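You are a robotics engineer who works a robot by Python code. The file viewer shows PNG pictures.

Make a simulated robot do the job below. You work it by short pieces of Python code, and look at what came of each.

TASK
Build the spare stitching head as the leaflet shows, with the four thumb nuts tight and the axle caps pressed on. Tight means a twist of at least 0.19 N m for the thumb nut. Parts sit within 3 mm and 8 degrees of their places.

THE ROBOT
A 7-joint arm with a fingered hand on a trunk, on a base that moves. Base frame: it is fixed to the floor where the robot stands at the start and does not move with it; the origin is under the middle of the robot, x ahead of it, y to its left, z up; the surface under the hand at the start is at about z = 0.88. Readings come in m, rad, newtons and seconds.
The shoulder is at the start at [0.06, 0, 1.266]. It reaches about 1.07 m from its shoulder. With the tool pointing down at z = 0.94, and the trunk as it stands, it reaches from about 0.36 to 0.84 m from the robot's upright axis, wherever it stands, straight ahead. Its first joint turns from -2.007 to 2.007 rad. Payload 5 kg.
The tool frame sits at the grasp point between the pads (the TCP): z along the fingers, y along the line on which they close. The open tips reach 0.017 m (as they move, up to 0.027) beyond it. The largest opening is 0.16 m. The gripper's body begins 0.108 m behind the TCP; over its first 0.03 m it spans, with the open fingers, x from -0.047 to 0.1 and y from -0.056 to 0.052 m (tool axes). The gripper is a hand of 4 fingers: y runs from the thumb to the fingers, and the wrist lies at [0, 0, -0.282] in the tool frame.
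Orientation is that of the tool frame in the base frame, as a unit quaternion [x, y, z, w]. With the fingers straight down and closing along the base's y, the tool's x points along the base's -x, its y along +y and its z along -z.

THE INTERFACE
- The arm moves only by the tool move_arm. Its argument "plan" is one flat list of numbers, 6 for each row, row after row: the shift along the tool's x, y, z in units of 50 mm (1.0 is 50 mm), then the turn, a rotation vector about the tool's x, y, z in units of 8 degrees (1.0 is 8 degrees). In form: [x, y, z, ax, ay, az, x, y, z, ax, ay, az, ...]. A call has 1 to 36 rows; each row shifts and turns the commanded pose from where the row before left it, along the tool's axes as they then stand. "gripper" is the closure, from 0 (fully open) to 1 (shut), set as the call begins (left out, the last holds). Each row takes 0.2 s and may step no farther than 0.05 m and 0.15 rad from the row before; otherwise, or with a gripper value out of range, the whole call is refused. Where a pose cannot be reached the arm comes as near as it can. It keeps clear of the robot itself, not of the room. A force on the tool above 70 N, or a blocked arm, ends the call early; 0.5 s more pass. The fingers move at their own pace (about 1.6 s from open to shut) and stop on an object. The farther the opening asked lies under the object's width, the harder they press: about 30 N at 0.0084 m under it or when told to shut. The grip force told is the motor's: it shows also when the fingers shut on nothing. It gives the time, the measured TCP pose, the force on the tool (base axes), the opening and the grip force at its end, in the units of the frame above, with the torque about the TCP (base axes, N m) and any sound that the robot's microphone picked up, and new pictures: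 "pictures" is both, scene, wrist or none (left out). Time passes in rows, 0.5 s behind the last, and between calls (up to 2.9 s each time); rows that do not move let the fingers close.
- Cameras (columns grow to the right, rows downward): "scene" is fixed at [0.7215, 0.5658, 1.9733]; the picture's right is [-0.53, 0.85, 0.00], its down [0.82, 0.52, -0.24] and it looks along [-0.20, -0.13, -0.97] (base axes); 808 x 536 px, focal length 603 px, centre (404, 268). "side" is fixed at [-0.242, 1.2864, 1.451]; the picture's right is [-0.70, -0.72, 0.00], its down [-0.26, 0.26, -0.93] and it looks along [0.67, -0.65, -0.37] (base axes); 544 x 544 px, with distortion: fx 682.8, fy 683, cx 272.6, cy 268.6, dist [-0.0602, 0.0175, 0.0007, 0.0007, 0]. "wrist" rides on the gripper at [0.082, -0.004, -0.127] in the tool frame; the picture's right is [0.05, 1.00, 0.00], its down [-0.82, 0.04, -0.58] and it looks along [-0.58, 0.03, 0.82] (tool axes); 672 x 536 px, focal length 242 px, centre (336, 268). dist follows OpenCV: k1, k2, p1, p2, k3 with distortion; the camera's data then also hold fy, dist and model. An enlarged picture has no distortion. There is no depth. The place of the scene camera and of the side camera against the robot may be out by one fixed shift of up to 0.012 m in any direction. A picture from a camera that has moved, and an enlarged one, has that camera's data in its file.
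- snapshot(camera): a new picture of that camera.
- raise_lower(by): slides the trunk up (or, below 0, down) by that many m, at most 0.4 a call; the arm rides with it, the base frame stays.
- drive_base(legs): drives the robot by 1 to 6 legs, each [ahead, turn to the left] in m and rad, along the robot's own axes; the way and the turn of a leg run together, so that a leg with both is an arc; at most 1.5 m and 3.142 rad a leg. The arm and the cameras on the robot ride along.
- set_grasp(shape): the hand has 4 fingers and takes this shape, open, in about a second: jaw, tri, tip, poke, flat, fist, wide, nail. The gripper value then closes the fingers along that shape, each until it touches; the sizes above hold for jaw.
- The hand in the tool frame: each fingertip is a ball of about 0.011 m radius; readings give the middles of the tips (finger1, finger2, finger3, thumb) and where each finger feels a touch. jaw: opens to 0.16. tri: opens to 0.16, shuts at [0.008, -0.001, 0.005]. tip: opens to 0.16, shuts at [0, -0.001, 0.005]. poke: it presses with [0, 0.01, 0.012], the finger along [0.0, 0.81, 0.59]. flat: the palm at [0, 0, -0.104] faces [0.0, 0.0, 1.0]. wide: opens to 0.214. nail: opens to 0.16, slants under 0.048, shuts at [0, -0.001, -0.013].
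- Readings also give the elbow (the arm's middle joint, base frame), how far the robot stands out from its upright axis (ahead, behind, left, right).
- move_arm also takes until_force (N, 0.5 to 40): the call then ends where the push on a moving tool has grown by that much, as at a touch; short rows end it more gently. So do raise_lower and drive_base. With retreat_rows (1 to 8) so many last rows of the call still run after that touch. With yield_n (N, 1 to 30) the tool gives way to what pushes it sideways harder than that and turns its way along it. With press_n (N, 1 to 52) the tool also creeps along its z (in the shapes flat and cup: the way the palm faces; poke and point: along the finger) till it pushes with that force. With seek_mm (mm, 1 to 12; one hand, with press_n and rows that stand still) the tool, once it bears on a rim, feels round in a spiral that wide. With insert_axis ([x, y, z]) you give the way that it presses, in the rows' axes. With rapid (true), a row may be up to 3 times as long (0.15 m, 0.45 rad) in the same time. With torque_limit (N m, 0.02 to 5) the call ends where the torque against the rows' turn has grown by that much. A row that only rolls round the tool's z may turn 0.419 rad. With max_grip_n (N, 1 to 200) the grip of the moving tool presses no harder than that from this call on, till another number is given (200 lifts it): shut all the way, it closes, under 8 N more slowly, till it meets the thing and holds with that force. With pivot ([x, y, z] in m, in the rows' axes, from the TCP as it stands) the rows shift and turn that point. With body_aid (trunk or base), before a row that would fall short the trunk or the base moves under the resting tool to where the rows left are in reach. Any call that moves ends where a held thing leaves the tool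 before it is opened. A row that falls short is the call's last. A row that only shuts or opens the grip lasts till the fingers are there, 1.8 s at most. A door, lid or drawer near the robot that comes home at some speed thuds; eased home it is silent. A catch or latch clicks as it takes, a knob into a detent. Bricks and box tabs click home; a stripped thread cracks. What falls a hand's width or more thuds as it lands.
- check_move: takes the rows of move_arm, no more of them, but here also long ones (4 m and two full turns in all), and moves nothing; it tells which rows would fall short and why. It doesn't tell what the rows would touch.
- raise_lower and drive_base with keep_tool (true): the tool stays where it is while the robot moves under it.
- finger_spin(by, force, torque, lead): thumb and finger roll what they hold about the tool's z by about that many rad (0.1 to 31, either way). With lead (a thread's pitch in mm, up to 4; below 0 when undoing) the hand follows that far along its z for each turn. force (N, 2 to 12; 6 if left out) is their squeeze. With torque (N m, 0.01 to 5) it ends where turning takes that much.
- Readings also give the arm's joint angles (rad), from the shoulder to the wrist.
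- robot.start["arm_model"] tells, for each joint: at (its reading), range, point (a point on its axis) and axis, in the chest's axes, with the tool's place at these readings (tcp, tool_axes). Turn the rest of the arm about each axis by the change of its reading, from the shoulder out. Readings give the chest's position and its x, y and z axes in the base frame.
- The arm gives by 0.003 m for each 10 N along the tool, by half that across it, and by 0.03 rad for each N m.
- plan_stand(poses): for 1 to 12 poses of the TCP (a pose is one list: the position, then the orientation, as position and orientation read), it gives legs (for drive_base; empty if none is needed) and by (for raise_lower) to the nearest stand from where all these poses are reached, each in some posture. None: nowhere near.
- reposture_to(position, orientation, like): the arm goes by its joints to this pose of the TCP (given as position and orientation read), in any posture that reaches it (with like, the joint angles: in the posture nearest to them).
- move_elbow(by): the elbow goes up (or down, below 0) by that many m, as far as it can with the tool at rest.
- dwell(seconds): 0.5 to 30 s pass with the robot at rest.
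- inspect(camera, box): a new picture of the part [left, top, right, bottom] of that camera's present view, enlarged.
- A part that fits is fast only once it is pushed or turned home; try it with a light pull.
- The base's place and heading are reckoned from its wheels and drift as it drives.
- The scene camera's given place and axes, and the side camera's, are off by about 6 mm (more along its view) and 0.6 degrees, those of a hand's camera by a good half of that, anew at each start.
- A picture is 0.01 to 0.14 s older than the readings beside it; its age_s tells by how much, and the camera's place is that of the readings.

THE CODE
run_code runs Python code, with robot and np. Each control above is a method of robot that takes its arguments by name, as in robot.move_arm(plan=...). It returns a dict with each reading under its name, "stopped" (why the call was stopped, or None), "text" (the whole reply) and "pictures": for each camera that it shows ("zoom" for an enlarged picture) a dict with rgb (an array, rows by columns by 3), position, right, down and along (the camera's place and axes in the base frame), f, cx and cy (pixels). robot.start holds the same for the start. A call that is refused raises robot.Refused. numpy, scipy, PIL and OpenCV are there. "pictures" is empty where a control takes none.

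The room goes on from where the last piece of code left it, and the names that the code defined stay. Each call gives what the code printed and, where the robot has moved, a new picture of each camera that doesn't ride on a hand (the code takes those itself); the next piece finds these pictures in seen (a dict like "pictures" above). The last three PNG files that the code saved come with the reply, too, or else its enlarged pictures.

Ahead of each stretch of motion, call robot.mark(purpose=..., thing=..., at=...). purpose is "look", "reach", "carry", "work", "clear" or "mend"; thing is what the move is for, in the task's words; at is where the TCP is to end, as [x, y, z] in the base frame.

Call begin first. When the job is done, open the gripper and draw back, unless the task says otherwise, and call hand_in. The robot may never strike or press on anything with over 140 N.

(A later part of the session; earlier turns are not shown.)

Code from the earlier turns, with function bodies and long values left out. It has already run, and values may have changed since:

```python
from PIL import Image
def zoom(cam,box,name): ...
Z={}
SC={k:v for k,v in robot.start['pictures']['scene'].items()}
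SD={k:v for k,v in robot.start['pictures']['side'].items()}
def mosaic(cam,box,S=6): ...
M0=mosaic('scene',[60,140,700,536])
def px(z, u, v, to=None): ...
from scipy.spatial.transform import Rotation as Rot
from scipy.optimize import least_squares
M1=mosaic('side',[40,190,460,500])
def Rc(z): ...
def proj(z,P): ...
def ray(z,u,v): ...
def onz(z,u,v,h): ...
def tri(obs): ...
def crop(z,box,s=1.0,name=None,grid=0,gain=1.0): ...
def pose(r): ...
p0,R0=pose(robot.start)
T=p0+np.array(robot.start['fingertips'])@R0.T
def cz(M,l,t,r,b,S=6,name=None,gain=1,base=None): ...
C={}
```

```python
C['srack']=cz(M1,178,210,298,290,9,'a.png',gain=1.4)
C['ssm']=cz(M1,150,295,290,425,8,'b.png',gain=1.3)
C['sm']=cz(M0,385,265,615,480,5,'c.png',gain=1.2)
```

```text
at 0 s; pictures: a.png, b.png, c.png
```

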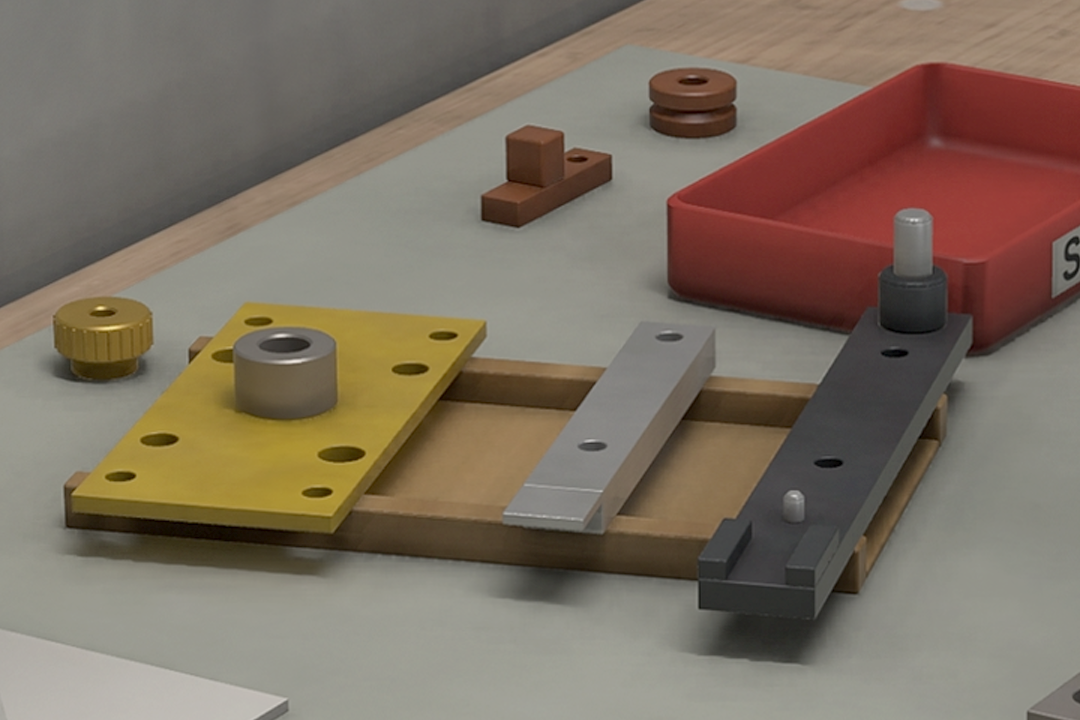

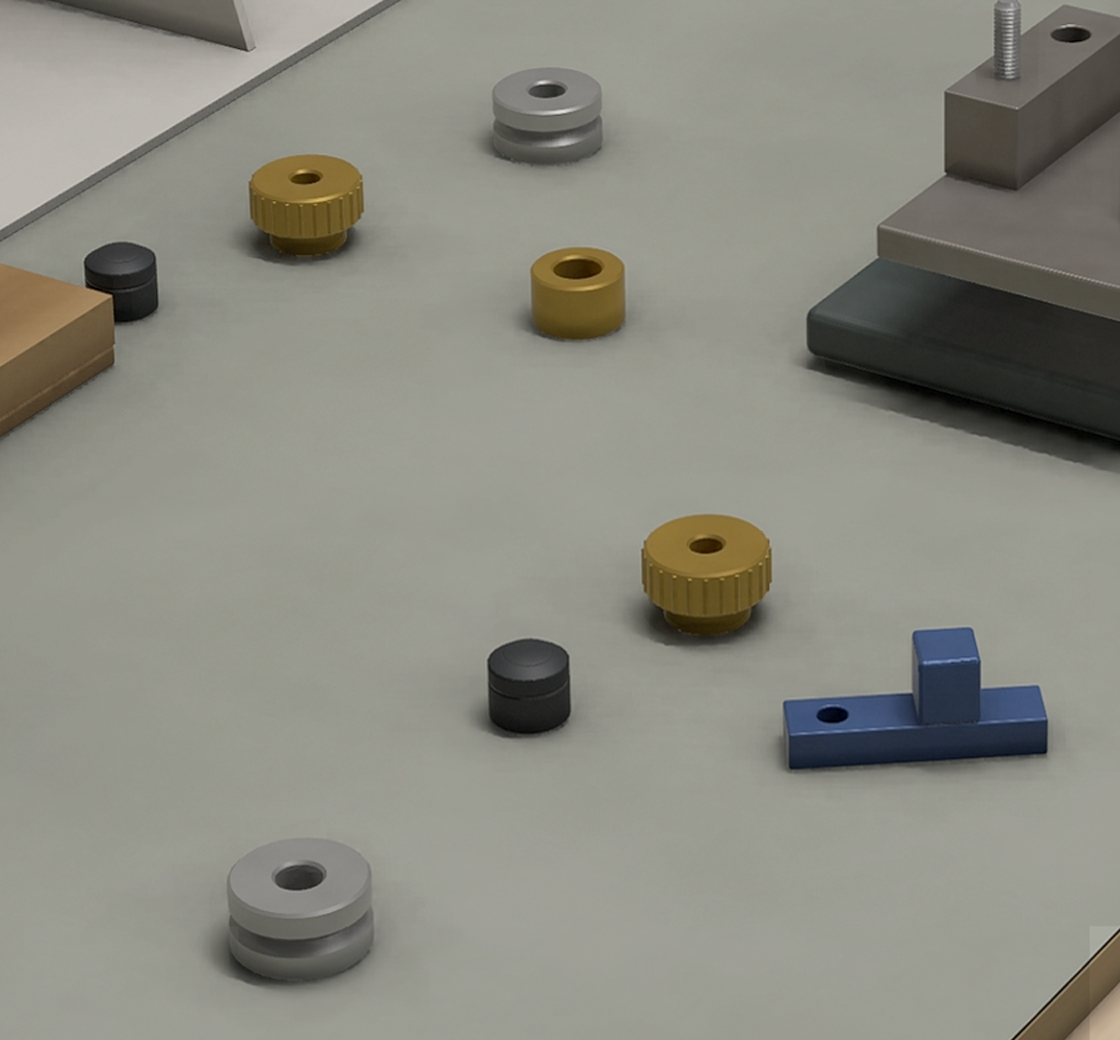

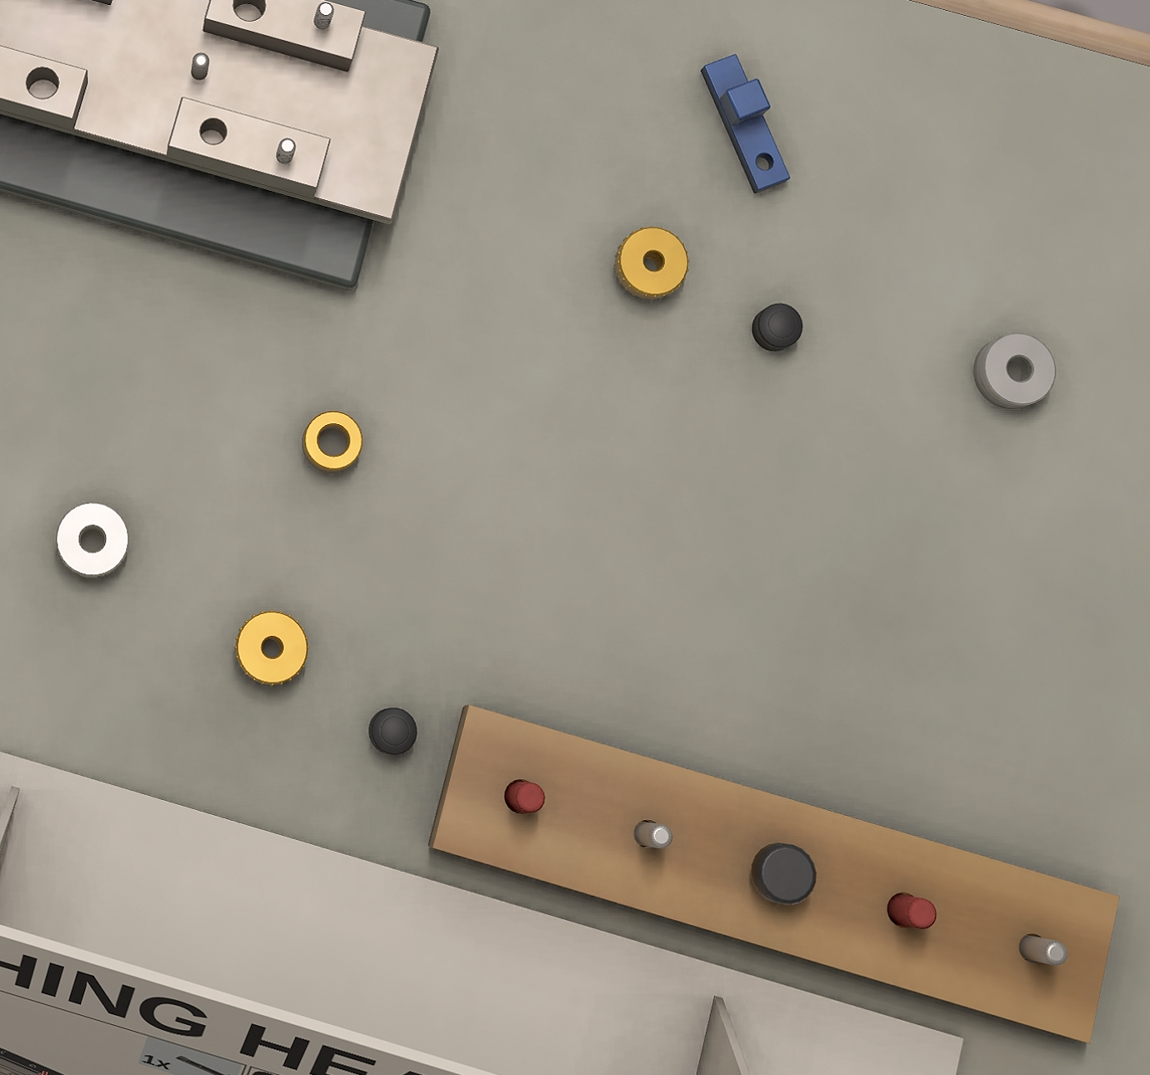

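```python
OBS=[] # (camtype, viewid, z(cam dict w/o rgb), name, u, v, sigma_px)
def light(z): return {k:v for k,v in z.items() if k!='rgb'}
def add(cam,vid,z,pts,sig=1.2):
    for n,(u,v) in pts.items(): OBS.append((cam,vid,light(z),n,u,v,sig))
add('scene',0,C['base'],dict(ax1=(135,109),ax2=(202,231),ax3=(329,164),st_nr=(532,176),st_fr=(483,336),st_nl=(913,282),st_fl=(867,445),p1=(500,268),p2=(763,343),h_nr=(618,220),h_fr=(573,370),h_nl=(821,277),h_fl=(778,428),c1=(1047,327),c2=(992,533),c3=(102,64),c4=(35,263),
 k1=(902,494),k2=(918,437),k3=(740,388),k4=(724,445),k5=(943,341),k6=(959,285),k7=(782,236),k8=(610,412),k9=(627,355),k10=(451,306),k11=(656,260),k12=(671,204),k13=(496,155)))
add('side',0,C['sbase'],dict(ax1=(849,79),ax2=(689,95),ax3=(749,157),st_nr=(681,191),st_fr=(487,153),st_nl=(452,368),st_fl=(247,320),p1=(587,241),p2=(427,363),h_nr=(624,300),h_fr=(440,259),h_nl=(499,398),h_fl=(310,354),c1=(386,616),c2=(118,545),c3=(941,153),
 k1=(185,411),k2=(258,428),k3=(374,338),k4=(303,325),k5=(378,458),k6=(452,476),k7=(566,385),k8=(377,272),k9=(446,287),k10=(551,210),k11=(562,314),k12=(632,330),k13=(734,250)),1.5)
add('wrist',0,Z['wbase'],dict(ax1=(61,351),ax2=(128,393),ax3=(183,325),st_nr=(319,286),st_fr=(317,387),st_nl=(585,228),st_fl=(563,337),p1=(299,327),p2=(468,291),h_nr=(363,266),h_fr=(358,360),h_nl=(501,236),h_fl=(487,333),c1=(635,171),c2=(605,309),c3=(17,310),c4=(39,424)),1.0)
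add('scene',0,C['rack'],dict(bh1=(201,136),bh2=(518,127),post=(73,127),spin=(668,120),gh1=(227,363),gh2=(549,353),y1=(203,619),y2=(309,622),y3=(561,614),y4=(665,605),y5=(195,830),y6=(302,820),y7=(556,812),y8=(662,815),boss=(416,719),yc1=(149,588),yc2=(723,571),yc3=(720,848),yc4=(138,864),N1=(186,1014)))
add('side',0,C['srack'],dict(bh1=(894,352),bh2=(828,463),post=(913,213),spin=(793,493),gh1=(669,336),gh2=(592,445),y1=(443,335),y2=(410,369),y3=(341,454),y4=(317,492),y5=(258,321),y7=(159,440),y8=(120,476),boss=(285,344),yc1=(486,321),yc2=(331,515),yc3=(72,497),yc4=(245,303),N1=(103,312)),1.5)
add('wrist',0,Z['wrack'],dict(bh1=(364,270),bh2=(465,226),post=(334,313),spin=(520,208),gh1=(417,319),gh2=(517,278),y1=(451,364),y2=(482,353),y3=(556,324),y4=(588,310),y5=(480,400),y6=(509,388),y7=(581,361),y8=(613,350),boss=(534,373),N1=(503,428),R1=(37,178)),1.0)
add('scene',0,C['sm'],dict(R2=(92,539),N2=(272,647),ring=(333,440),K1=(393,731),N3=(653,261),K2=(781,325),R3=(1020,368),bl=(764,161),red1=(529,797),steel1=(660,835),plg=(787,874),red2=(922,914),steel2=(1055,953)))
add('side',0,C['ssm'],dict(R2=(547,89),N2=(306,177),ring=(578,267),K1=(121,253),N3=(706,544),K2=(529,655),R3=(299,877),bl=(832,714)),1.5)
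add('wrist',0,Z['wblue'],dict(N3=(414,207),K2=(491,200),bl=(493,100),plg=(474,461),red2=(552,454),steel2=(628,443),steel1=(416,479),R3=(666,153)),1.2)
add('side',0,Z['spins'],dict(red1=(335,158),steel1=(276,189),plg=(214,239),red2=(147,269),steel2=(75,308)),1.0)
C['left']=cz(M0,135,190,340,280,5,'a.png',gain=1.2)
C['sleft']=cz(M1,340,225,410,305,10,'b.png',gain=1.2)
Z['wleft']=zoom('wrist',[210,130,350,280],'c.png')
```

```text
at 0 s; pictures: a.png, b.png, c.png
```

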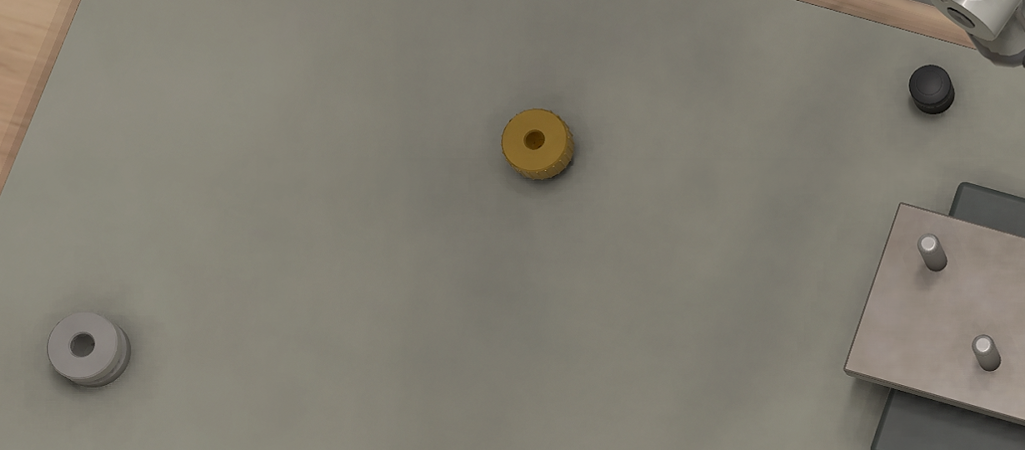

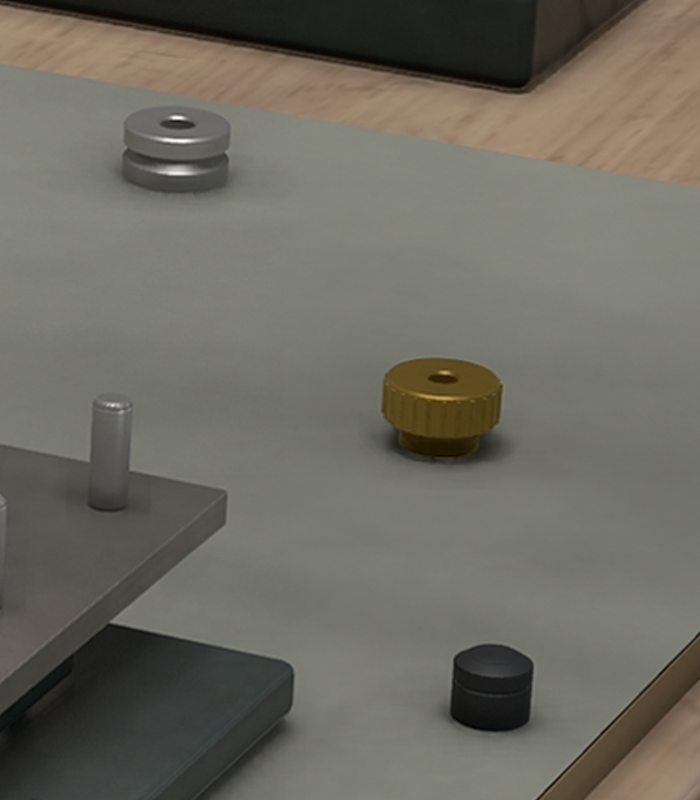

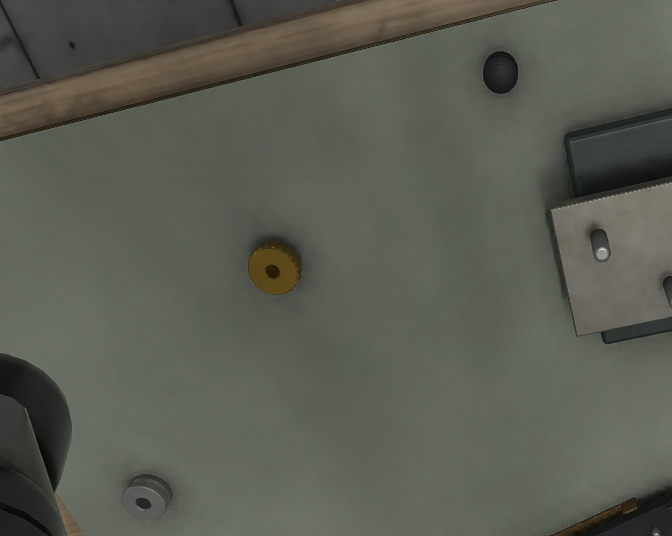

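```python
add('scene',0,C['left'],dict(R1=(82,344),N4=(534,139),K3=(930,84)))
add('side',0,C['sleft'],dict(R1=(177,122),N4=(443,376),K3=(493,657)),1.8)
add('wrist',0,Z['wleft'],dict(R1=(143,503),N4=(272,271),K3=(501,75)),1.0)
FIX=[] # (cam, vid, z, P, u, v, sig)
for P,uv in zip(T,[(204,386),(142,377),(82,364),(405,311)]): FIX.append(('side',0,light(Z['shand']),P,*uv,5))
for P,uv in zip(T[:3],[(608,270),(545,362),(481,456)]): FIX.append(('scene',0,light(Z['hand']),P,*uv,8))
LEVEL=[['c1','c2','c3','c4'],['h_nr','h_fr','h_nl','h_fl']+['k%d'%i for i in range(1,14)],['ax1','ax2','ax3'],['st_nr','st_fr','st_nl','st_fl'],['p1','p2'],['N1','N2','N3','N4'],['R1','R2','R3'],['y%d'%i for i in range(1,9)]+['yc1','yc2','yc3','yc4'],['K1','K2','K3'],['bh1','bh2'],['gh1','gh2']]
CAL={'scene':np.zeros(6),'side':np.zeros(6),'wrist':np.zeros(6)}
VN={}
def corr(z,x,xv=None):
    R=Rc(z); d=dict(z)
    if xv is not None: x=x+xv
    R2=Rot.from_rotvec(x[3:]).as_matrix()@R
    d.update(position=np.array(z['position'])+x[:3]@R,right=R2[0],down=R2[1],along=R2[2]); return d
PT={}
ZFIX=[] # (name, z, sigma)
def BA(verbose=True,vsig=(0.0005,0.0015)):
    global PT
    cnt={}
    for o in OBS: cnt.setdefault(o[3],set()).add((o[0],o[1]))
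    names=[n for n in cnt if len(cnt[n])>=2]
    obs=[o for o in OBS if o[3] in names]
    ix={n:i for i,n in enumerate(names)}
    P0=np.array([PT[n] if n in PT else tri([(o[2],o[4],o[5]) for o in obs if o[3]==n])[0] for n in names])
    vids=sorted({o[1] for o in obs if o[0]=='wrist'}); cams=['scene','side','wrist']
    allo=[(o[0],o[1],o[2],o[4],o[5],o[6]) for o in obs]+[(o[0],o[1],o[2],o[4],o[5],o[6]) for o in FIX]
    Rs=np.array([Rc(o[2]) for o in allo]); Os=np.array([o[2]['position'] for o in allo]); K=np.array([[o[2]['f'],o[2]['cx'],o[2]['cy']] for o in allo]); UV=np.array([[o[3],o[4]] for o in allo],float); SG=np.array([o[5] for o in allo])
    ci=np.array([cams.index(o[0]) for o in allo]); vi=np.array([vids.index(o[1])+1 if o[0]=='wrist' else 0 for o in allo]); pi=np.array([ix[o[3]] for o in obs]); PF=np.array([o[3] for o in FIX]).reshape(-1,3)
    nv=len(vids)
    def un(x): return x[:18].reshape(3,6),x[18:18+6*nv].reshape(nv,6),x[18+6*nv:].reshape(-1,3)
    def rep(x):
        c,v,P=un(x); X=c[ci]+np.vstack([np.zeros(6),v])[vi]
        Pw=np.vstack([P[pi],PF]); q=np.einsum('nij,nj->ni',Rs,Pw-Os)-X[:,:3]; q=Rot.from_rotvec(X[:,3:]).apply(q)
        return q[:,:2]/q[:,2:]*K[:,:1]+K[:,1:]-UV
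    def res(x):
        c,v,P=un(x); r=[(rep(x)/SG[:,None]).ravel()]
        r+=[c[0]/([.008]*3+[.007]*3),c[1]/([.008]*3+[.007]*3),c[2]/([.0025]*3+[.004]*3),(v/([vsig[0]]*3+[vsig[1]]*3)).ravel()]
        for g in LEVEL:
            zz=np.array([P[ix[n],2] for n in g if n in ix])
            if len(zz)>1: r.append((zz-zz.mean())/0.0002)
        for n,zv,s in ZFIX: r.append([(P[ix[n],2]-zv)/s])
        return np.concatenate(r)
    x0=np.concatenate([np.concatenate([CAL[c] for c in cams]),np.concatenate([VN.get(v,np.zeros(6)) for v in vids]),P0.ravel()])
    s=least_squares(res,x0,loss='soft_l1',f_scale=2.0,x_scale=0.001)
    c,v,P=un(s.x)
    for i,k in enumerate(cams): CAL[k]=c[i]
    for i,k in enumerate(vids): VN[k]=v[i]
    PT.update({n:P[ix[n]] for n in names})
    e=rep(s.x); cov=np.linalg.inv(s.jac.T@s.jac); sd=np.sqrt(np.diag(cov))
    if verbose:
        for i,k in enumerate(cams): print(k,CAL[k]*1000,'sd',(sd[6*i:6*i+6]*1000).round(1))
        for k in vids: print('view',k,(VN[k]*1000).round(2))
        print('rms',np.sqrt((e**2).mean()),'pt sd',sd[18+6*nv:18+6*nv+3]*1000)
        for o,ee in zip(obs+FIX,e):
            if np.linalg.norm(ee)>2.5*o[6] or not isinstance(o[3],str): print(o[0],o[1],o[3],ee.round(1))
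BA()
for n,p in PT.items(): print(n,p)
```

```text
scene [ 8.5348 -1.0745 -1.6285 -1.6581 -1.385  -5.248 ] sd [2.3 2.4 4.2 2.4 2.2 3.2]
side [ 6.3956  0.5739 -2.688   3.3788 -6.2641  1.8969] sd [4.  1.7 6.1 0.7 3.  1.5]
wrist [ 3.7387  0.3305  0.4925  2.2933 -8.814  -2.7557] sd [1.4 1.1 1.2 1.9 2.6 2.8]
view 0 [ 0.12  0.01  0.02  0.31 -0.87 -0.37]
rms 0.6751369449292213 pt sd [1.1088 1.2392 1.7722]
wrist 0 K2 [2.4 1.8]
side 0 [0.4541 0.3408 1.1976] [-1.3  3.6]
side 0 [0.4846 0.3409 1.1978] [-1.9 -0.1]
side 0 [0.5146 0.3407 1.1982] [-1.   0.2]
side 0 [0.4849 0.1591 1.2012] [ 0.1 -4. ]
scene 0 [0.4541 0.3408 1.1976] [ 3.3 -1.8]
scene 0 [0.4846 0.3409 1.1978] [ 2.5 -0.2]
scene 0 [0.5146 0.3407 1.1982] [ 1.7 -1.6]
ax1 [0.5355 0.2884 0.9581]
ax2 [0.5559 0.3252 0.9581]
ax3 [0.5195 0.3458 0.9582]
st_nr [0.4944 0.4005 0.9728]
st_fr [0.5419 0.4139 0.9726]
st_nl [0.4639 0.5095 0.9728]
st_fl [0.5116 0.5228 0.9728]
p1 [0.5189 0.4043 0.9541]
p2 [0.4977 0.4808 0.9541]
h_nr [0.4887 0.4259 0.9552]
h_fr [0.5336 0.4384 0.9552]
h_nl [0.4723 0.4851 0.9553]
h_fl [0.5171 0.4977 0.9552]
c1 [0.4453 0.5481 0.9352]
c2 [0.5073 0.5655 0.9353]
c3 [0.5241 0.2656 0.9352]
c4 [0.5862 0.2828 0.9352]
k1 [0.5151 0.5379 0.9552]
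k2 [0.4981 0.5331 0.9552]
k3 [0.5128 0.482  0.9553]
k4 [0.5296 0.4871 0.9551]
k5 [0.4701 0.525  0.9552]
k6 [0.4532 0.5204 0.9552]
k7 [0.4675 0.469  0.9551]
k8 [0.5385 0.4541 0.9552]
k9 [0.5216 0.4493 0.9552]
k10 [0.5359 0.3982 0.9551]
k11 [0.4931 0.4416 0.9552]
k12 [0.4765 0.4366 0.9552]
k13 [0.4907 0.3852 0.9551]
bh1 [0.7862 0.2442 0.9136]
bh2 [0.7427 0.3104 0.9136]
post [0.7988 0.2254 0.9433]
spin [0.7213 0.343  0.9205]
gh1 [0.828  0.2834 0.9171]
gh2 [0.7843 0.3497 0.9172]
y1 [0.882  0.3127 0.9105]
y2 [0.8689 0.3351 0.9105]
y3 [0.835  0.3865 0.9105]
y4 [0.8198 0.407  0.9105]
y5 [0.9233 0.34   0.9105]
y6 [0.9078 0.3607 0.9105]
y7 [0.874  0.412  0.9105]
y8 [0.8611 0.4342 0.9105]
boss [0.8716 0.3735 0.9263]
yc1 [0.8829 0.2971 0.9104]
yc2 [0.8057 0.4145 0.9105]
yc3 [0.8598 0.4504 0.9103]
yc4 [0.9369 0.333  0.9104]
N1 [0.959  0.3628 0.9096]
R1 [0.7215 0.0327 0.9076]
R2 [0.6546 0.5333 0.9076]
N2 [0.6533 0.6058 0.9096]
ring [0.5805 0.5874 0.9066]
K1 [0.6556 0.6558 0.9068]
N3 [0.4661 0.6523 0.9096]
K2 [0.4616 0.702  0.9067]
R3 [0.4307 0.7819 0.9075]
bl [0.4113 0.6693 0.9017]
red1 [0.6519 0.7035 0.9341]
steel1 [0.6397 0.7464 0.936 ]
plg [0.6279 0.7896 0.9286]
red2 [0.6158 0.8326 0.934 ]
steel2 [0.6037 0.8755 0.9359]
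N4 [0.5705 0.1285 0.9096]
K3 [0.4745 0.2408 0.9068]
at 0 s; pictures: none, as the robot has not moved
```

```python
def cs(z): return corr(z,CAL['scene'])
def cd(z): return corr(z,CAL['side'])
def cw(z,v=None): return corr(z,CAL['wrist'],VN.get(v))
def zat(z,u,v,xy):
    o,d=ray(z,u,v); t=((np.array(xy[:2])-o[:2])@d[:2])/(d[:2]@d[:2]); return o[2]+t*d[2]
def frame(a,b):
    u=(b-a).copy();u[2]=0;u/=np.linalg.norm(u);return np.array([u,np.cross([0,0,1],u),[0,0,1]])
FB=frame(PT['c3']+PT['c4'],PT['c1']+PT['c2']); OB=(PT['p1']+PT['p2'])/2; OB[2]=PT['c1'][2]
print('heading',np.degrees(np.arctan2(FB[0,1],FB[0,0])))
for n in list(PT)[:30]: print(n,(FB@(PT[n]-OB)*1000).round(1))
r=cs(C['rack']);s=cd(C['srack'])
Fk=frame(PT['bh1'],PT['bh2']);Ok=(PT['bh1']+PT['bh2'])/2
print('black heading',np.degrees(np.arctan2(Fk[0,1],Fk[0,0])))
for n,uv in dict(a=(74,85),b=(68,196),c=(837,176),d=(722,67),e=(400,76),f=(400,186)).items(): print('black',n,(Fk@(onz(r,*uv,0.9136)-Ok)*1000).round(1))
for n in['post','spin','bh1']:print(n,(Fk@(PT[n]-Ok)*1000).round(1))
pc=tri([(r,831,174),(s,699,562)]);print('rail top',pc,(Fk@(pc[0]-Ok)*1000).round(1),'bar top',zat(s,699,581,pc[0]),'bar bottom',zat(s,699,609,pc[0]))
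for uv in [(725,65),(725,92),(831,89),(831,61),(724,148),(724,175)]: print('rail',(Fk@(onz(r,*uv,pc[0][2])-Ok)*1000).round(1))
Fg=frame(PT['gh1'],PT['gh2']);Og=(PT['gh1']+PT['gh2'])/2
print('grey heading',np.degrees(np.arctan2(Fg[0,1],Fg[0,0])))
for uv in [(190,325),(188,405),(742,309),(741,388),(666,311),(665,391)]: print('grey',(Fg@(onz(r,*uv,0.9171)-Og)*1000).round(1))
g=onz(r,666,311,0.9171);print('grey bottom',zat(s,603,531,g),zat(s,603,489,g)); g=onz(r,742,309,0.9171);print('lip',zat(s,584,517,g),zat(s,584,529,g))
Fy=frame(PT['yc1']+PT['yc4'],PT['yc2']+PT['yc3']);Oy=np.mean([PT['y%d'%i] for i in range(1,9)],0)
print('yel heading',np.degrees(np.arctan2(Fy[0,1],Fy[0,0])),'bottom',zat(s,331,532,PT['yc2']))
for n in ['y%d'%i for i in range(1,9)]+['yc1','yc2','yc3','yc4','boss']: print(n,(Fy@(PT[n]-Oy)*1000).round(1))
sm=cd(C['ssm']);m=cs(C['sm'])
bc=tri([(m,790,178),(sm,789,731)]);print('blue corner',bc,'table',zat(sm,790,768,bc[0]))
def dia(z,n,w): return w/z['f']*((PT[n]-z['position'])@z['along'])*1000
for n,w in dict(R2=71,N2=70,ring=57,K1=47,plg=62,red1=32,steel1=26).items(): print(n,'dia',dia(m,n,w))
for n,w in dict(R2=27,N2=22,ring=33,bl=18).items(): print(n,'hole',dia(m,n,w))
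for n,w in dict(bh1=30,gh1=31,y1=31,y2=40,y3=48,boss=58).items(): print(n,'hole',dia(r,n,w))
print('boss od',dia(r,'boss',106))
b=cs(C['base']);sb=cd(C['sbase'])
for n,w in dict(h_nr=32,h_fr=39).items(): print(n,dia(b,n,w))
for n,w in dict(ax3=32,p1=25,st_fl=26).items(): print(n,dia(sb,n,w))
print('post',dia(s,'post',39),dia(s,'post',67),'spin',dia(s,'spin',21))
```

```text
heading 105.58639380847865
ax1 [-155.7   15.2   23. ]
ax2 [-125.8  -14.3   23. ]
ax3 [-96.1  15.2  23. ]
st_nr [-36.7  24.7  37.6]
st_fr [-36.6 -24.7  37.5]
st_nl [76.5 24.7 37.7]
st_fl [ 76.5 -24.8  37.7]
p1 [-39.7   0.1  18.9]
p2 [39.7 -0.1 18.9]
h_nr [-10.8  23.4  20. ]
h_fr [-10.8 -23.3  20. ]
h_nl [50.7 23.2 20.1]
h_fl [ 50.8 -23.3  20. ]
c1 [118.6  32.4   0. ]
c2 [118.7 -32.1   0.1]
c3 [-174.6   32.3   -0. ]
c4 [-174.8  -32.1    0. ]
k1 [ 90.1 -32.1  20. ]
k2 [ 90.  -14.5  20. ]
k3 [ 36.9 -15.   20.1]
k4 [ 37.3 -32.5  20. ]
k5 [89.7 14.7 20. ]
k6 [89.8 32.2 20. ]
k7 [36.5 32.2 20. ]
k8 [  3.  -32.2  20. ]
k9 [  3.  -14.6  20. ]
k10 [-50.1 -14.7  20. ]
k11 [ 3.2 14.9 20. ]
k12 [ 2.9 32.2 20. ]
k13 [-50.5  32.4  19.9]
black heading 123.32015298555146
black a [-72.1  13.7   0. ]
black b [-72.2 -14.    0. ]
black c [119.8 -14.4   0. ]
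black d [90.6 13.6  0. ]
black e [ 9.7 13.7  0. ]
black f [ 10.6 -13.9   0. ]
post [-62.2  -0.2  29.7]
spin [78.6 -0.   6.9]
bh1 [-39.6  -0.    0. ]
rail top (array([0.7108, 0.3841, 0.9176]), [0.49, 0.49]) [118.7 -13.8   4. ] bar top 0.9129268007276684 bar bottom 0.9059198209486975
rail [92.1 13.6  4. ]
rail [92.2  6.9  4. ]
rail [118.7   6.9   4. ]
rail [118.6  13.9   4. ]
rail [92.1 -7.1  4. ]
rail [ 92.2 -13.8   4. ]
grey heading 123.39098751372802
grey [-49.2   9.5  -0.1]
grey [-48.9  -9.9  -0.1]
grey [87.1  9.4 -0.1]
grey [87.1 -9.8 -0.1]
grey [68.3  9.5 -0.1]
grey [ 68.4 -10.   -0.1]
grey bottom 0.9066923393520093 0.9174533928958102
lip 0.9175626836721856 0.9145245190235937
yel heading 123.32898458425798 bottom 0.9063178615019605
y1 [-56.6  24.7   0. ]
y2 [-30.7  23.2  -0. ]
y3 [30.9 23.3  0. ]
y4 [56.4 24.8  0. ]
y5 [-56.5 -24.9  -0. ]
y6 [-30.6 -23.3  -0. ]
y7 [ 30.8 -23.2  -0. ]
y8 [ 56.4 -24.7  -0. ]
yc1 [-70.2  32.4  -0. ]
yc2 [70.4 32.5  0. ]
yc3 [ 70.6 -32.5  -0.1]
yc4 [-69.8 -32.4  -0. ]
boss [-0.1 -0.  15.8]
blue corner (array([0.4119, 0.68  , 0.9022]), [0.11, 0.11]) table 0.8940774187479855
R2 dia 24.823728556331815
N2 dia 24.223940671124023
ring dia 20.101713948697192
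K1 dia 16.201630864196915
plg dia 20.708708607540224
red1 dia 10.693904934161838
steel1 dia 8.64829956060146
R2 hole 9.440009450999423
N2 hole 7.61323849663898
ring hole 11.637834391351003
bl hole 6.520128898515421
bh1 hole 7.5178656769181815
gh1 hole 7.644939290460375
y1 hole 7.585103083971436
y2 hole 9.785851577897395
y3 hole 11.747830672196557
boss hole 13.905714384828466
boss od 25.413891806755476
h_nr 9.330503575795255
h_fr 11.25685637693762
ax3 7.630621610922326
p1 5.791825693593492
st_fl 5.598696702029726
post 9.970479499010917 17.12877247265978 spin 4.960445661563616
at 0 s; pictures: none, as the robot has not moved
```

```python
S0=cs(SC); 
sfull=robot.inspect(camera='side',box=[0,0,544,544])['pictures']['zoom']; 
Image.fromarray(sfull['rgb']).resize((1088,1088),Image.BICUBIC).save('a.png')
print(light(sfull))
zl=zoom('side',[140,130,230,220],'b.png')
zb=zoom('scene',[220,20,490,230],'c.png')
nA=np.array([FB[0,1],-FB[0,0],0]); tB=FB[0]
def ab(p): return np.array([p@nA,p@tB,p[2]])
for uv in [(0,104),(165,149),(400,212),(700,295)]: print('edge',ab(onz(S0,*uv,0.88)))
for uv in [(165,155),(672,292),(50,440)]: print('mat',ab(onz(S0,*uv,0.894)))
def Rtool(yaw):
    # tool y along heading yaw (deg), z down
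    y=np.array([np.cos(np.radians(yaw)),np.sin(np.radians(yaw)),0]);z=np.array([0,0,-1.]);return np.array([np.cross(y,z),y,z]).T
def Q(yaw): return list(Rot.from_matrix(Rtool(yaw)).as_quat())
poses=[list(PT[n]+[0,0,0.002])+Q(y) for n,y in dict(N1=90,steel2=105,K3=90,R1=90,R3=105,bl=105,p1=15,p2=15,boss=33).items()]
print(robot.plan_stand(poses=poses)['text'])
print(robot.plan_stand(poses=poses[1:])['text'])
for n in ['N1','steel2','K3','R1','R3','bl','p1','boss','red1','K1','N2']: print(n,ab(PT[n]))
```

```text
{'position': array([-0.242 ,  1.2864,  1.451 ]), 'right': array([-0.6988, -0.7153,  0.    ]), 'down': array([-0.2631,  0.257 , -0.9299]), 'along': array([ 0.6652, -0.6498, -0.3677]), 'f': 670.2, 'cx': 272.8, 'cy': 268.8, 'age_s': 0.038}
edge [ 0.4857 -0.5868  0.88  ]
edge [ 0.4851 -0.2333  0.88  ]
edge [0.482  0.2466 0.88  ]
edge [0.4832 0.8248 0.88  ]
mat [ 0.5014 -0.2211  0.894 ]
mat [0.4965 0.7687 0.894 ]
mat [ 1.0523 -0.2162  0.894 ]
legs: None
by: None
legs: [[0.0, 1.326], [0.3092, 0.0], [0.0, -1.326]]
by: 0.0
N1 [1.0212 0.0918 0.9096]
steel2 [0.8167 0.6811 0.9359]
K3 [0.5217 0.1044 0.9068]
R1 [ 0.7038 -0.1623  0.9076]
R3 [0.625  0.6374 0.9075]
bl [0.576  0.5342 0.9017]
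p1 [0.6084 0.25   0.9541]
boss [0.9399 0.1256 0.9263]
red1 [0.8169 0.5024 0.9341]
K1 [0.8077 0.4555 0.9068]
N2 [0.7921 0.408  0.9096]
at 0 s; pictures: scene, side, a.png, b.png, c.png
```

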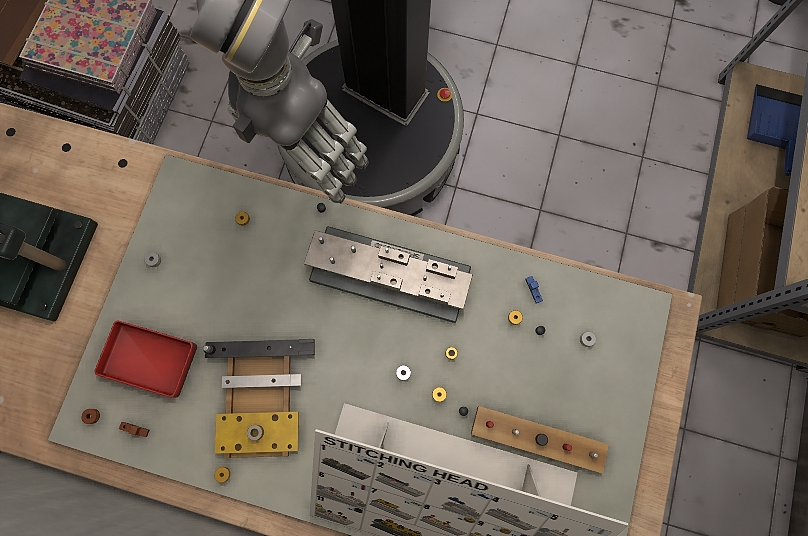

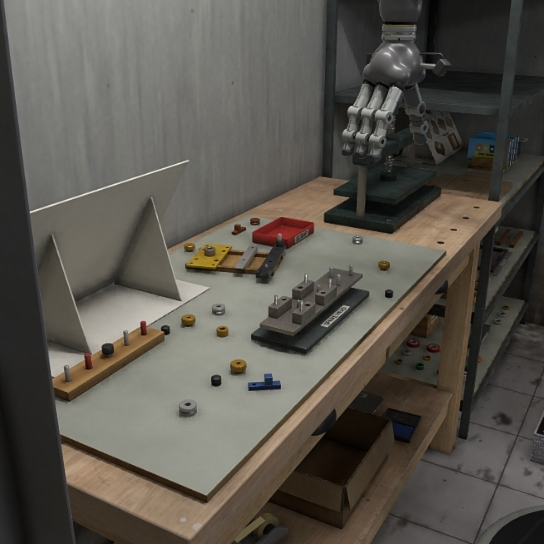

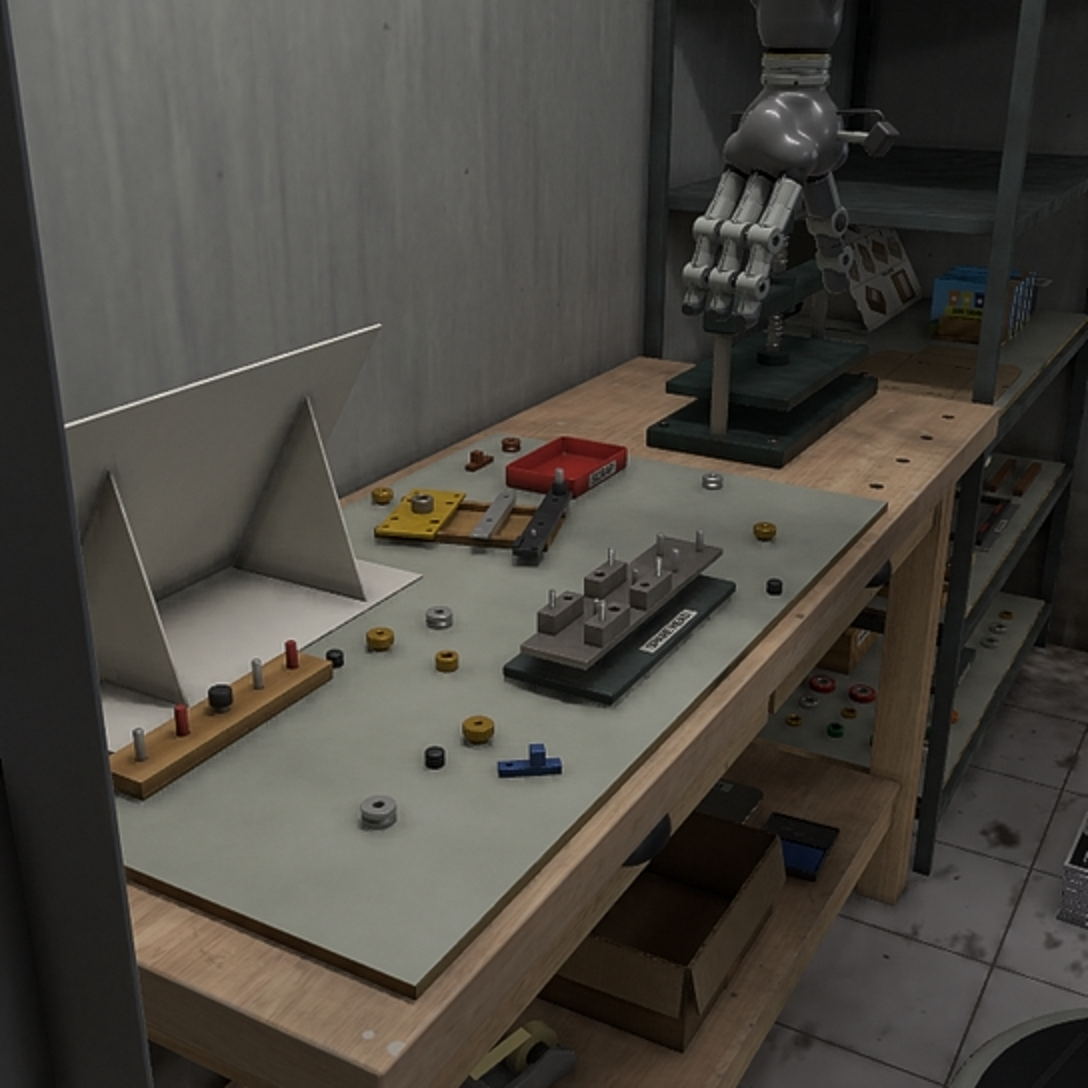

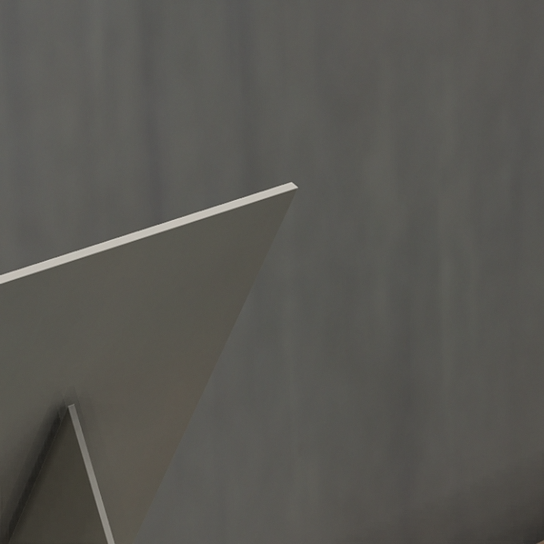

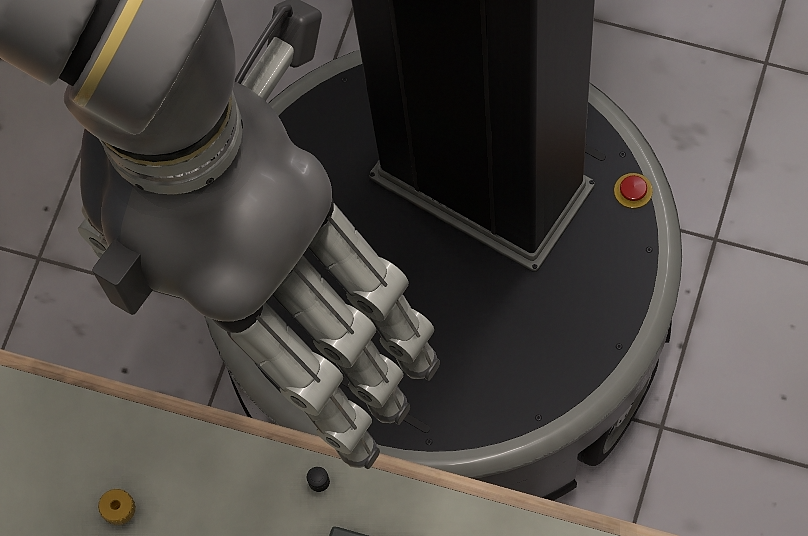

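```python
l=cs(Z['l1']);lm=cs(light(M0))
zl_=cd(zl); sf=cd(sfull)
cL=cs(C['rack'])
p=tri([(cL,847,695),(zl_,297,187)]);print('leaflet corner',p,ab(p[0]))
zt=p[0][2]
print('other corner',ab(onz(cs(Z['l3']),765,459,zt)))
print('foot',ab(onz(S0,344,404,0.897)),ab(onz(S0,577,473,0.897)))
print('gusset foot',ab(onz(sf,362/2,598/2,0.897)),ab(onz(sf,187/2,704/2,0.897)))
# table edge in side picture
for uv in [(385,1075),(997,418)]: print('edge',ab(onz(sf,uv[0]/2,uv[1]/2,0.88)))
for zz in [0.15,0.2,0.25,0.3,0.35,0.4]:
    print(zz,'shelf edge',ab(onz(sf,897/2,783/2,zz)),ab(onz(sf,695/2,1080/2,zz)))
print('leg foot',ab(onz(sf,897/2,905/2,0)),ab(onz(sf,908/2,890/2,0)))
b_=cs(zb)
for zz in [0.2,0.25,0.3,0.35]:
    P=np.array([onz(b_,*uv,zz)[:2] for uv in [(682,250),(655,365),(570,450),(450,478),(300,425),(592,82),(300,70)]]); print(zz,np.linalg.norm(P,axis=1))
AM=robot.start['arm_model']
AP=np.array(AM['point']);AA=np.array(AM['axis']);AT=np.array(AM['at']);AR=np.array(AM['range'])
print(np.linalg.norm(AP[3]-AP[1]),np.linalg.norm(AP[5]-AP[3]))
for n in ['N1']:
  print(robot.plan_stand(poses=[list(PT[n]+[0,0,0.002])+Q(90)])['text'])
  print(robot.plan_stand(poses=[list(PT[n]+[0,0,0.002])+Q(90),list(PT['p1']+[0,0,0.002])+Q(90),list(PT['p2']+[0,0,0.06])+Q(90)])['text'])
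```

```text
leaflet corner (array([0.7915, 0.4833, 1.1556]), [0.15, 0.15]) [0.8923 0.2528 1.1556]
other corner [0.8918 0.6688 1.1556]
foot [0.8536 0.2531 0.897 ] [0.8527 0.6677 0.897 ]
gusset foot [0.871  0.3316 0.897 ] [0.8669 0.5817 0.897 ]
edge [0.4813 0.8277 0.88  ]
edge [ 0.4736 -0.6955  0.88  ]
0.15 shelf edge [ 0.5835 -0.8144  0.15  ] [0.607  0.0256 0.15  ]
0.2 shelf edge [ 0.5652 -0.733   0.2   ] [0.5877 0.0746 0.2   ]
0.25 shelf edge [ 0.5468 -0.6517  0.25  ] [0.5685 0.1237 0.25  ]
0.3 shelf edge [ 0.5285 -0.5703  0.3   ] [0.5492 0.1728 0.3   ]
0.35 shelf edge [ 0.5101 -0.4889  0.35  ] [0.5299 0.2219 0.35  ]
0.4 shelf edge [ 0.4917 -0.4076  0.4   ] [0.5107 0.271  0.4   ]
leg foot [ 0.5268 -0.671   0.    ] [ 0.5221 -0.7226  0.    ]
0.2 [0.305  0.2981 0.2927 0.2811 0.2722 0.3264 0.3383]
0.25 [0.2987 0.3047 0.3078 0.299  0.2832 0.2988 0.3059]
0.3 [0.2946 0.3127 0.3233 0.3169 0.2952 0.2725 0.2741]
0.35 [0.293  0.3221 0.3392 0.3347 0.3083 0.2479 0.2431]
0.3888081017674401 0.39512715674830556
legs: None
by: None
legs: None
by: None
at 0 s; pictures: scene, side
```

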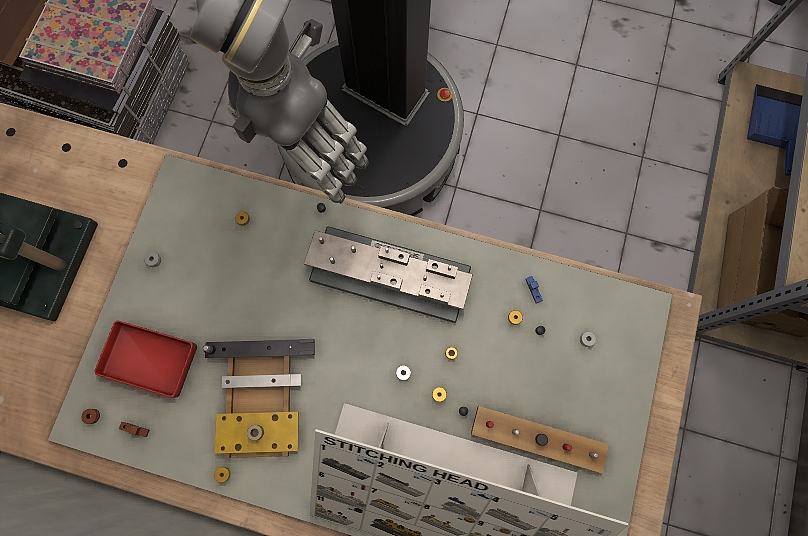

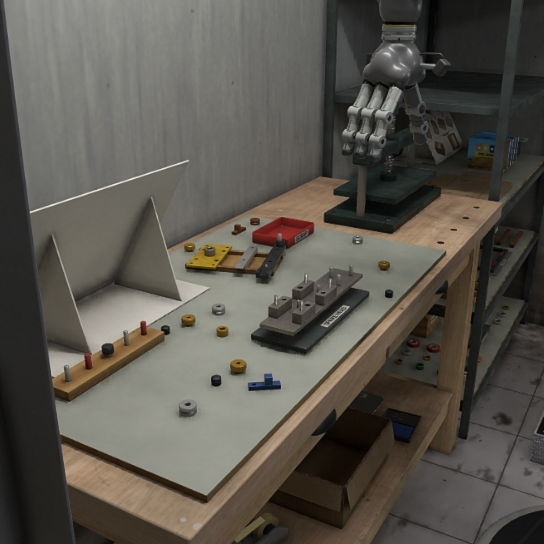

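```python
for uv in [(0,453),(150,492),(300,533)]: print('back edge',ab(onz(S0,*uv,0.88)))
print('back edge side',ab(onz(sf,640/2,358/2,0.88)),ab(onz(sf,345/2,497/2,0.88)))
def W(a,b,z=0): return a*nA+b*tB+np.array([0,0,z])
def row(p,R,p2,R2): return list(R.T@(p2-p)/0.05)+list(Rot.from_matrix(R.T@R2).as_rotvec()/np.radians(8))
def test(sa,sb,hd,seq):
    Rz=Rot.from_euler('z',hd,degrees=True).as_matrix(); o=W(sa,sb)
    p,R=p0,R0;rows=[]
    for P,yaw in seq:
        p2=Rz.T@(P-o);R2=Rz.T@Rtool(yaw);rows+=row(p,R,p2,R2);p,R=p2,R2
    return robot.check_move(plan=[float(x) for x in rows])['text']
up=lambda P,h:P+np.array([0,0,h])
for sa,sb,hd in [(0.2,0.2,10)]:
  for n,y in [('N1',105),('N1',15),('steel2',105),('K3',105),('K3',15),('st_nr',105),('st_nr',15),('ax1',105),('p1',15),('p1',195),('R1',105),('bl',105)]:
    print(n,y,test(sa,sb,hd,[(up(PT[n],0.08),y),(PT[n],y)]))
```

```text
back edge [ 1.0992 -0.2982  0.88  ]
back edge [ 1.0864 -0.0237  0.88  ]
back edge [1.077  0.2439 0.88  ]
back edge side [ 1.0902 -0.7503  0.88  ] [1.097  0.0683 0.88  ]
N1 105 every row is in reach
fingertips at the last pose, as now bent (base frame): [[0.79, 0.059, 0.902], [0.82, 0.061, 0.902], [0.85, 0.064, 0.902], [0.836, -0.12, 0.905]]
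N1 15 every row is in reach
fingertips at the last pose, as now bent (base frame): [[0.915, 0.01, 0.902], [0.917, -0.02, 0.902], [0.92, -0.05, 0.902], [0.736, -0.036, 0.905]]
steel2 105 every row is in reach
fingertips at the last pose, as now bent (base frame): [[0.529, 0.625, 0.93], [0.559, 0.628, 0.93], [0.589, 0.631, 0.93], [0.575, 0.447, 0.932]]
K3 105 would fall short: row 1, 2 (row 1: joint 4 at its end (1 is at the shoulder); short by 0.067 m and 0.017 rad; the last pose is in reach with the trunk moved by 0.05 m; with body_aid the robot looks for a place from which the rows are in reach)
fingertips at the last pose, as now bent (base frame): [[0.292, 0.023, 0.899], [0.321, 0.025, 0.899], [0.351, 0.028, 0.899], [0.337, -0.156, 0.902]]
K3 15 would fall short: row 1, 2 (row 1: joint 4 at its end (1 is at the shoulder); short by 0.068 m and 0.244 rad; the last pose is in reach with the trunk moved by 0.05 m; with body_aid the robot looks for a place from which the rows are in reach)
fingertips at the last pose, as now bent (base frame): [[0.416, -0.027, 0.899], [0.419, -0.056, 0.899], [0.422, -0.086, 0.899], [0.238, -0.072, 0.902]]
st_nr 105 every row is in reach
fingertips at the last pose, as now bent (base frame): [[0.339, 0.177, 0.966], [0.369, 0.179, 0.966], [0.399, 0.182, 0.966], [0.385, -0.002, 0.968]]
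st_nr 15 every row is in reach
fingertips at the last pose, as now bent (base frame): [[0.464, 0.127, 0.965], [0.466, 0.097, 0.965], [0.469, 0.067, 0.965], [0.285, 0.081, 0.968]]
ax1 105 every row is in reach
fingertips at the last pose, as now bent (base frame): [[0.36, 0.059, 0.951], [0.39, 0.062, 0.951], [0.42, 0.064, 0.951], [0.406, -0.12, 0.953]]
p1 15 every row is in reach
fingertips at the last pose, as now bent (base frame): [[0.488, 0.127, 0.947], [0.491, 0.097, 0.947], [0.494, 0.067, 0.947], [0.31, 0.081, 0.95]]
p1 195 every row is in reach
fingertips at the last pose, as now bent (base frame): [[0.314, 0.051, 0.947], [0.312, 0.081, 0.947], [0.309, 0.111, 0.947], [0.493, 0.097, 0.95]]
R1 105 every row is in reach
fingertips at the last pose, as now bent (base frame): [[0.499, -0.225, 0.9], [0.529, -0.222, 0.9], [0.559, -0.22, 0.9], [0.545, -0.404, 0.902]]
bl 105 every row is in reach
fingertips at the last pose, as now bent (base frame): [[0.304, 0.456, 0.895], [0.334, 0.458, 0.895], [0.363, 0.461, 0.895], [0.349, 0.277, 0.898]]
at 0 s; pictures: scene, side
```

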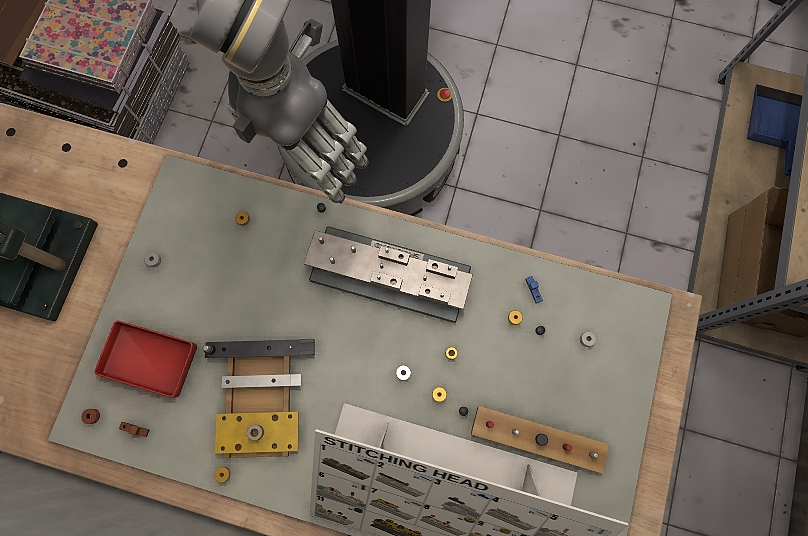

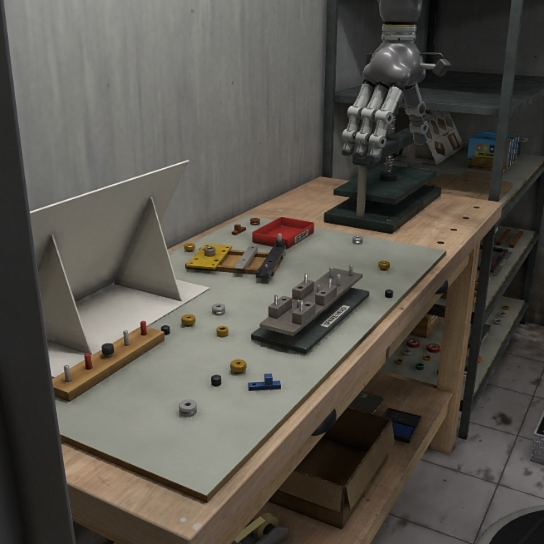

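```python
tgt=W(0.203,0.21)
robot.mark(purpose='reach',thing='black bar (stand at the bench)',at=[0.59,0.56,1.205])
r=robot.set_grasp(shape='tip'); print(r['text'])
rs=r
Zt={}
Zt['side']=zoom('side',[320,20,480,180],'a.png')
Zt['w']=robot.snapshot(camera='wrist')['pictures']['wrist']; Image.fromarray(Zt['w']['rgb']).save('b.png')
h=np.arctan2(tgt[1],tgt[0]); d=np.linalg.norm(tgt[:2]); print(h,d)
r=robot.drive_base(legs=[[0,float(h)],[float(d),0],[0,float(np.radians(8)-h)]]); print(r['text'])
```

```text
clock: 0.9
position: [0.4848, 0.2506, 1.2047]
orientation: [0.0, 1.0, -0.001, 0.0]
ft_force: [-1.0, 0.4, 0.4]
ft_torque: [0.05, 0.0, -0.01]
finger_gap: 0.1601
gripper_force: 0.0
shape: tip
fingertips: [[0.0295, 0.1232, -0.0138], [0.0002, 0.0903, 0.0067], [-0.0299, 0.1226, -0.014], [-0.0007, -0.0941, 0.0043]]
joint angles: [-0.393, 0.23, 0.159, 1.826, -0.398, 1.281, -1.361]
elbow: [0.1714, 0.0538, 1.6329]
trunk travel left (down, up): [-0.875, 0.115]
robot x, y, heading: [0.0013, 0.0033, 0.004]
stands out: [0.539, 0.302, 0.387, 0.345]
chest position: [0.0004, -0.0006, 1.2666]
chest axes: [[1.0, 0.0, -0.0001], [0.0, 1.0, -0.0001], [0.0001, 0.0001, 1.0]]
1.0743795836742642 0.29207704463035095
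clock: 8.1
position: [0.5901, 0.5626, 1.2054]
orientation: [-0.067, 0.998, -0.001, 0.0]
ft_force: [0.3, 1.2, 0.1]
ft_torque: [0.02, -0.04, 0.01]
finger_gap: 0.1601
gripper_force: 0.0
shape: tip
fingertips: [[0.03, 0.1246, -0.0151], [-0.0002, 0.09, 0.0062], [-0.0296, 0.1245, -0.0158], [-0.0007, -0.0941, 0.0043]]
joint angles: [-0.393, 0.23, 0.159, 1.827, -0.398, 1.281, -1.361]
elbow: [0.3086, 0.3291, 1.6359]
trunk travel left (down, up): [-0.875, 0.115]
robot x, y, heading: [0.1394, 0.2484, 0.138]
stands out: [0.539, 0.302, 0.389, 0.345]
chest position: [0.1441, 0.2497, 1.2665]
chest axes: [[0.9907, 0.136, 0.0], [-0.136, 0.9907, -0.0003], [-0.0001, 0.0003, 1.0]]
at 8 s; pictures: scene, side, a.png, b.png
```

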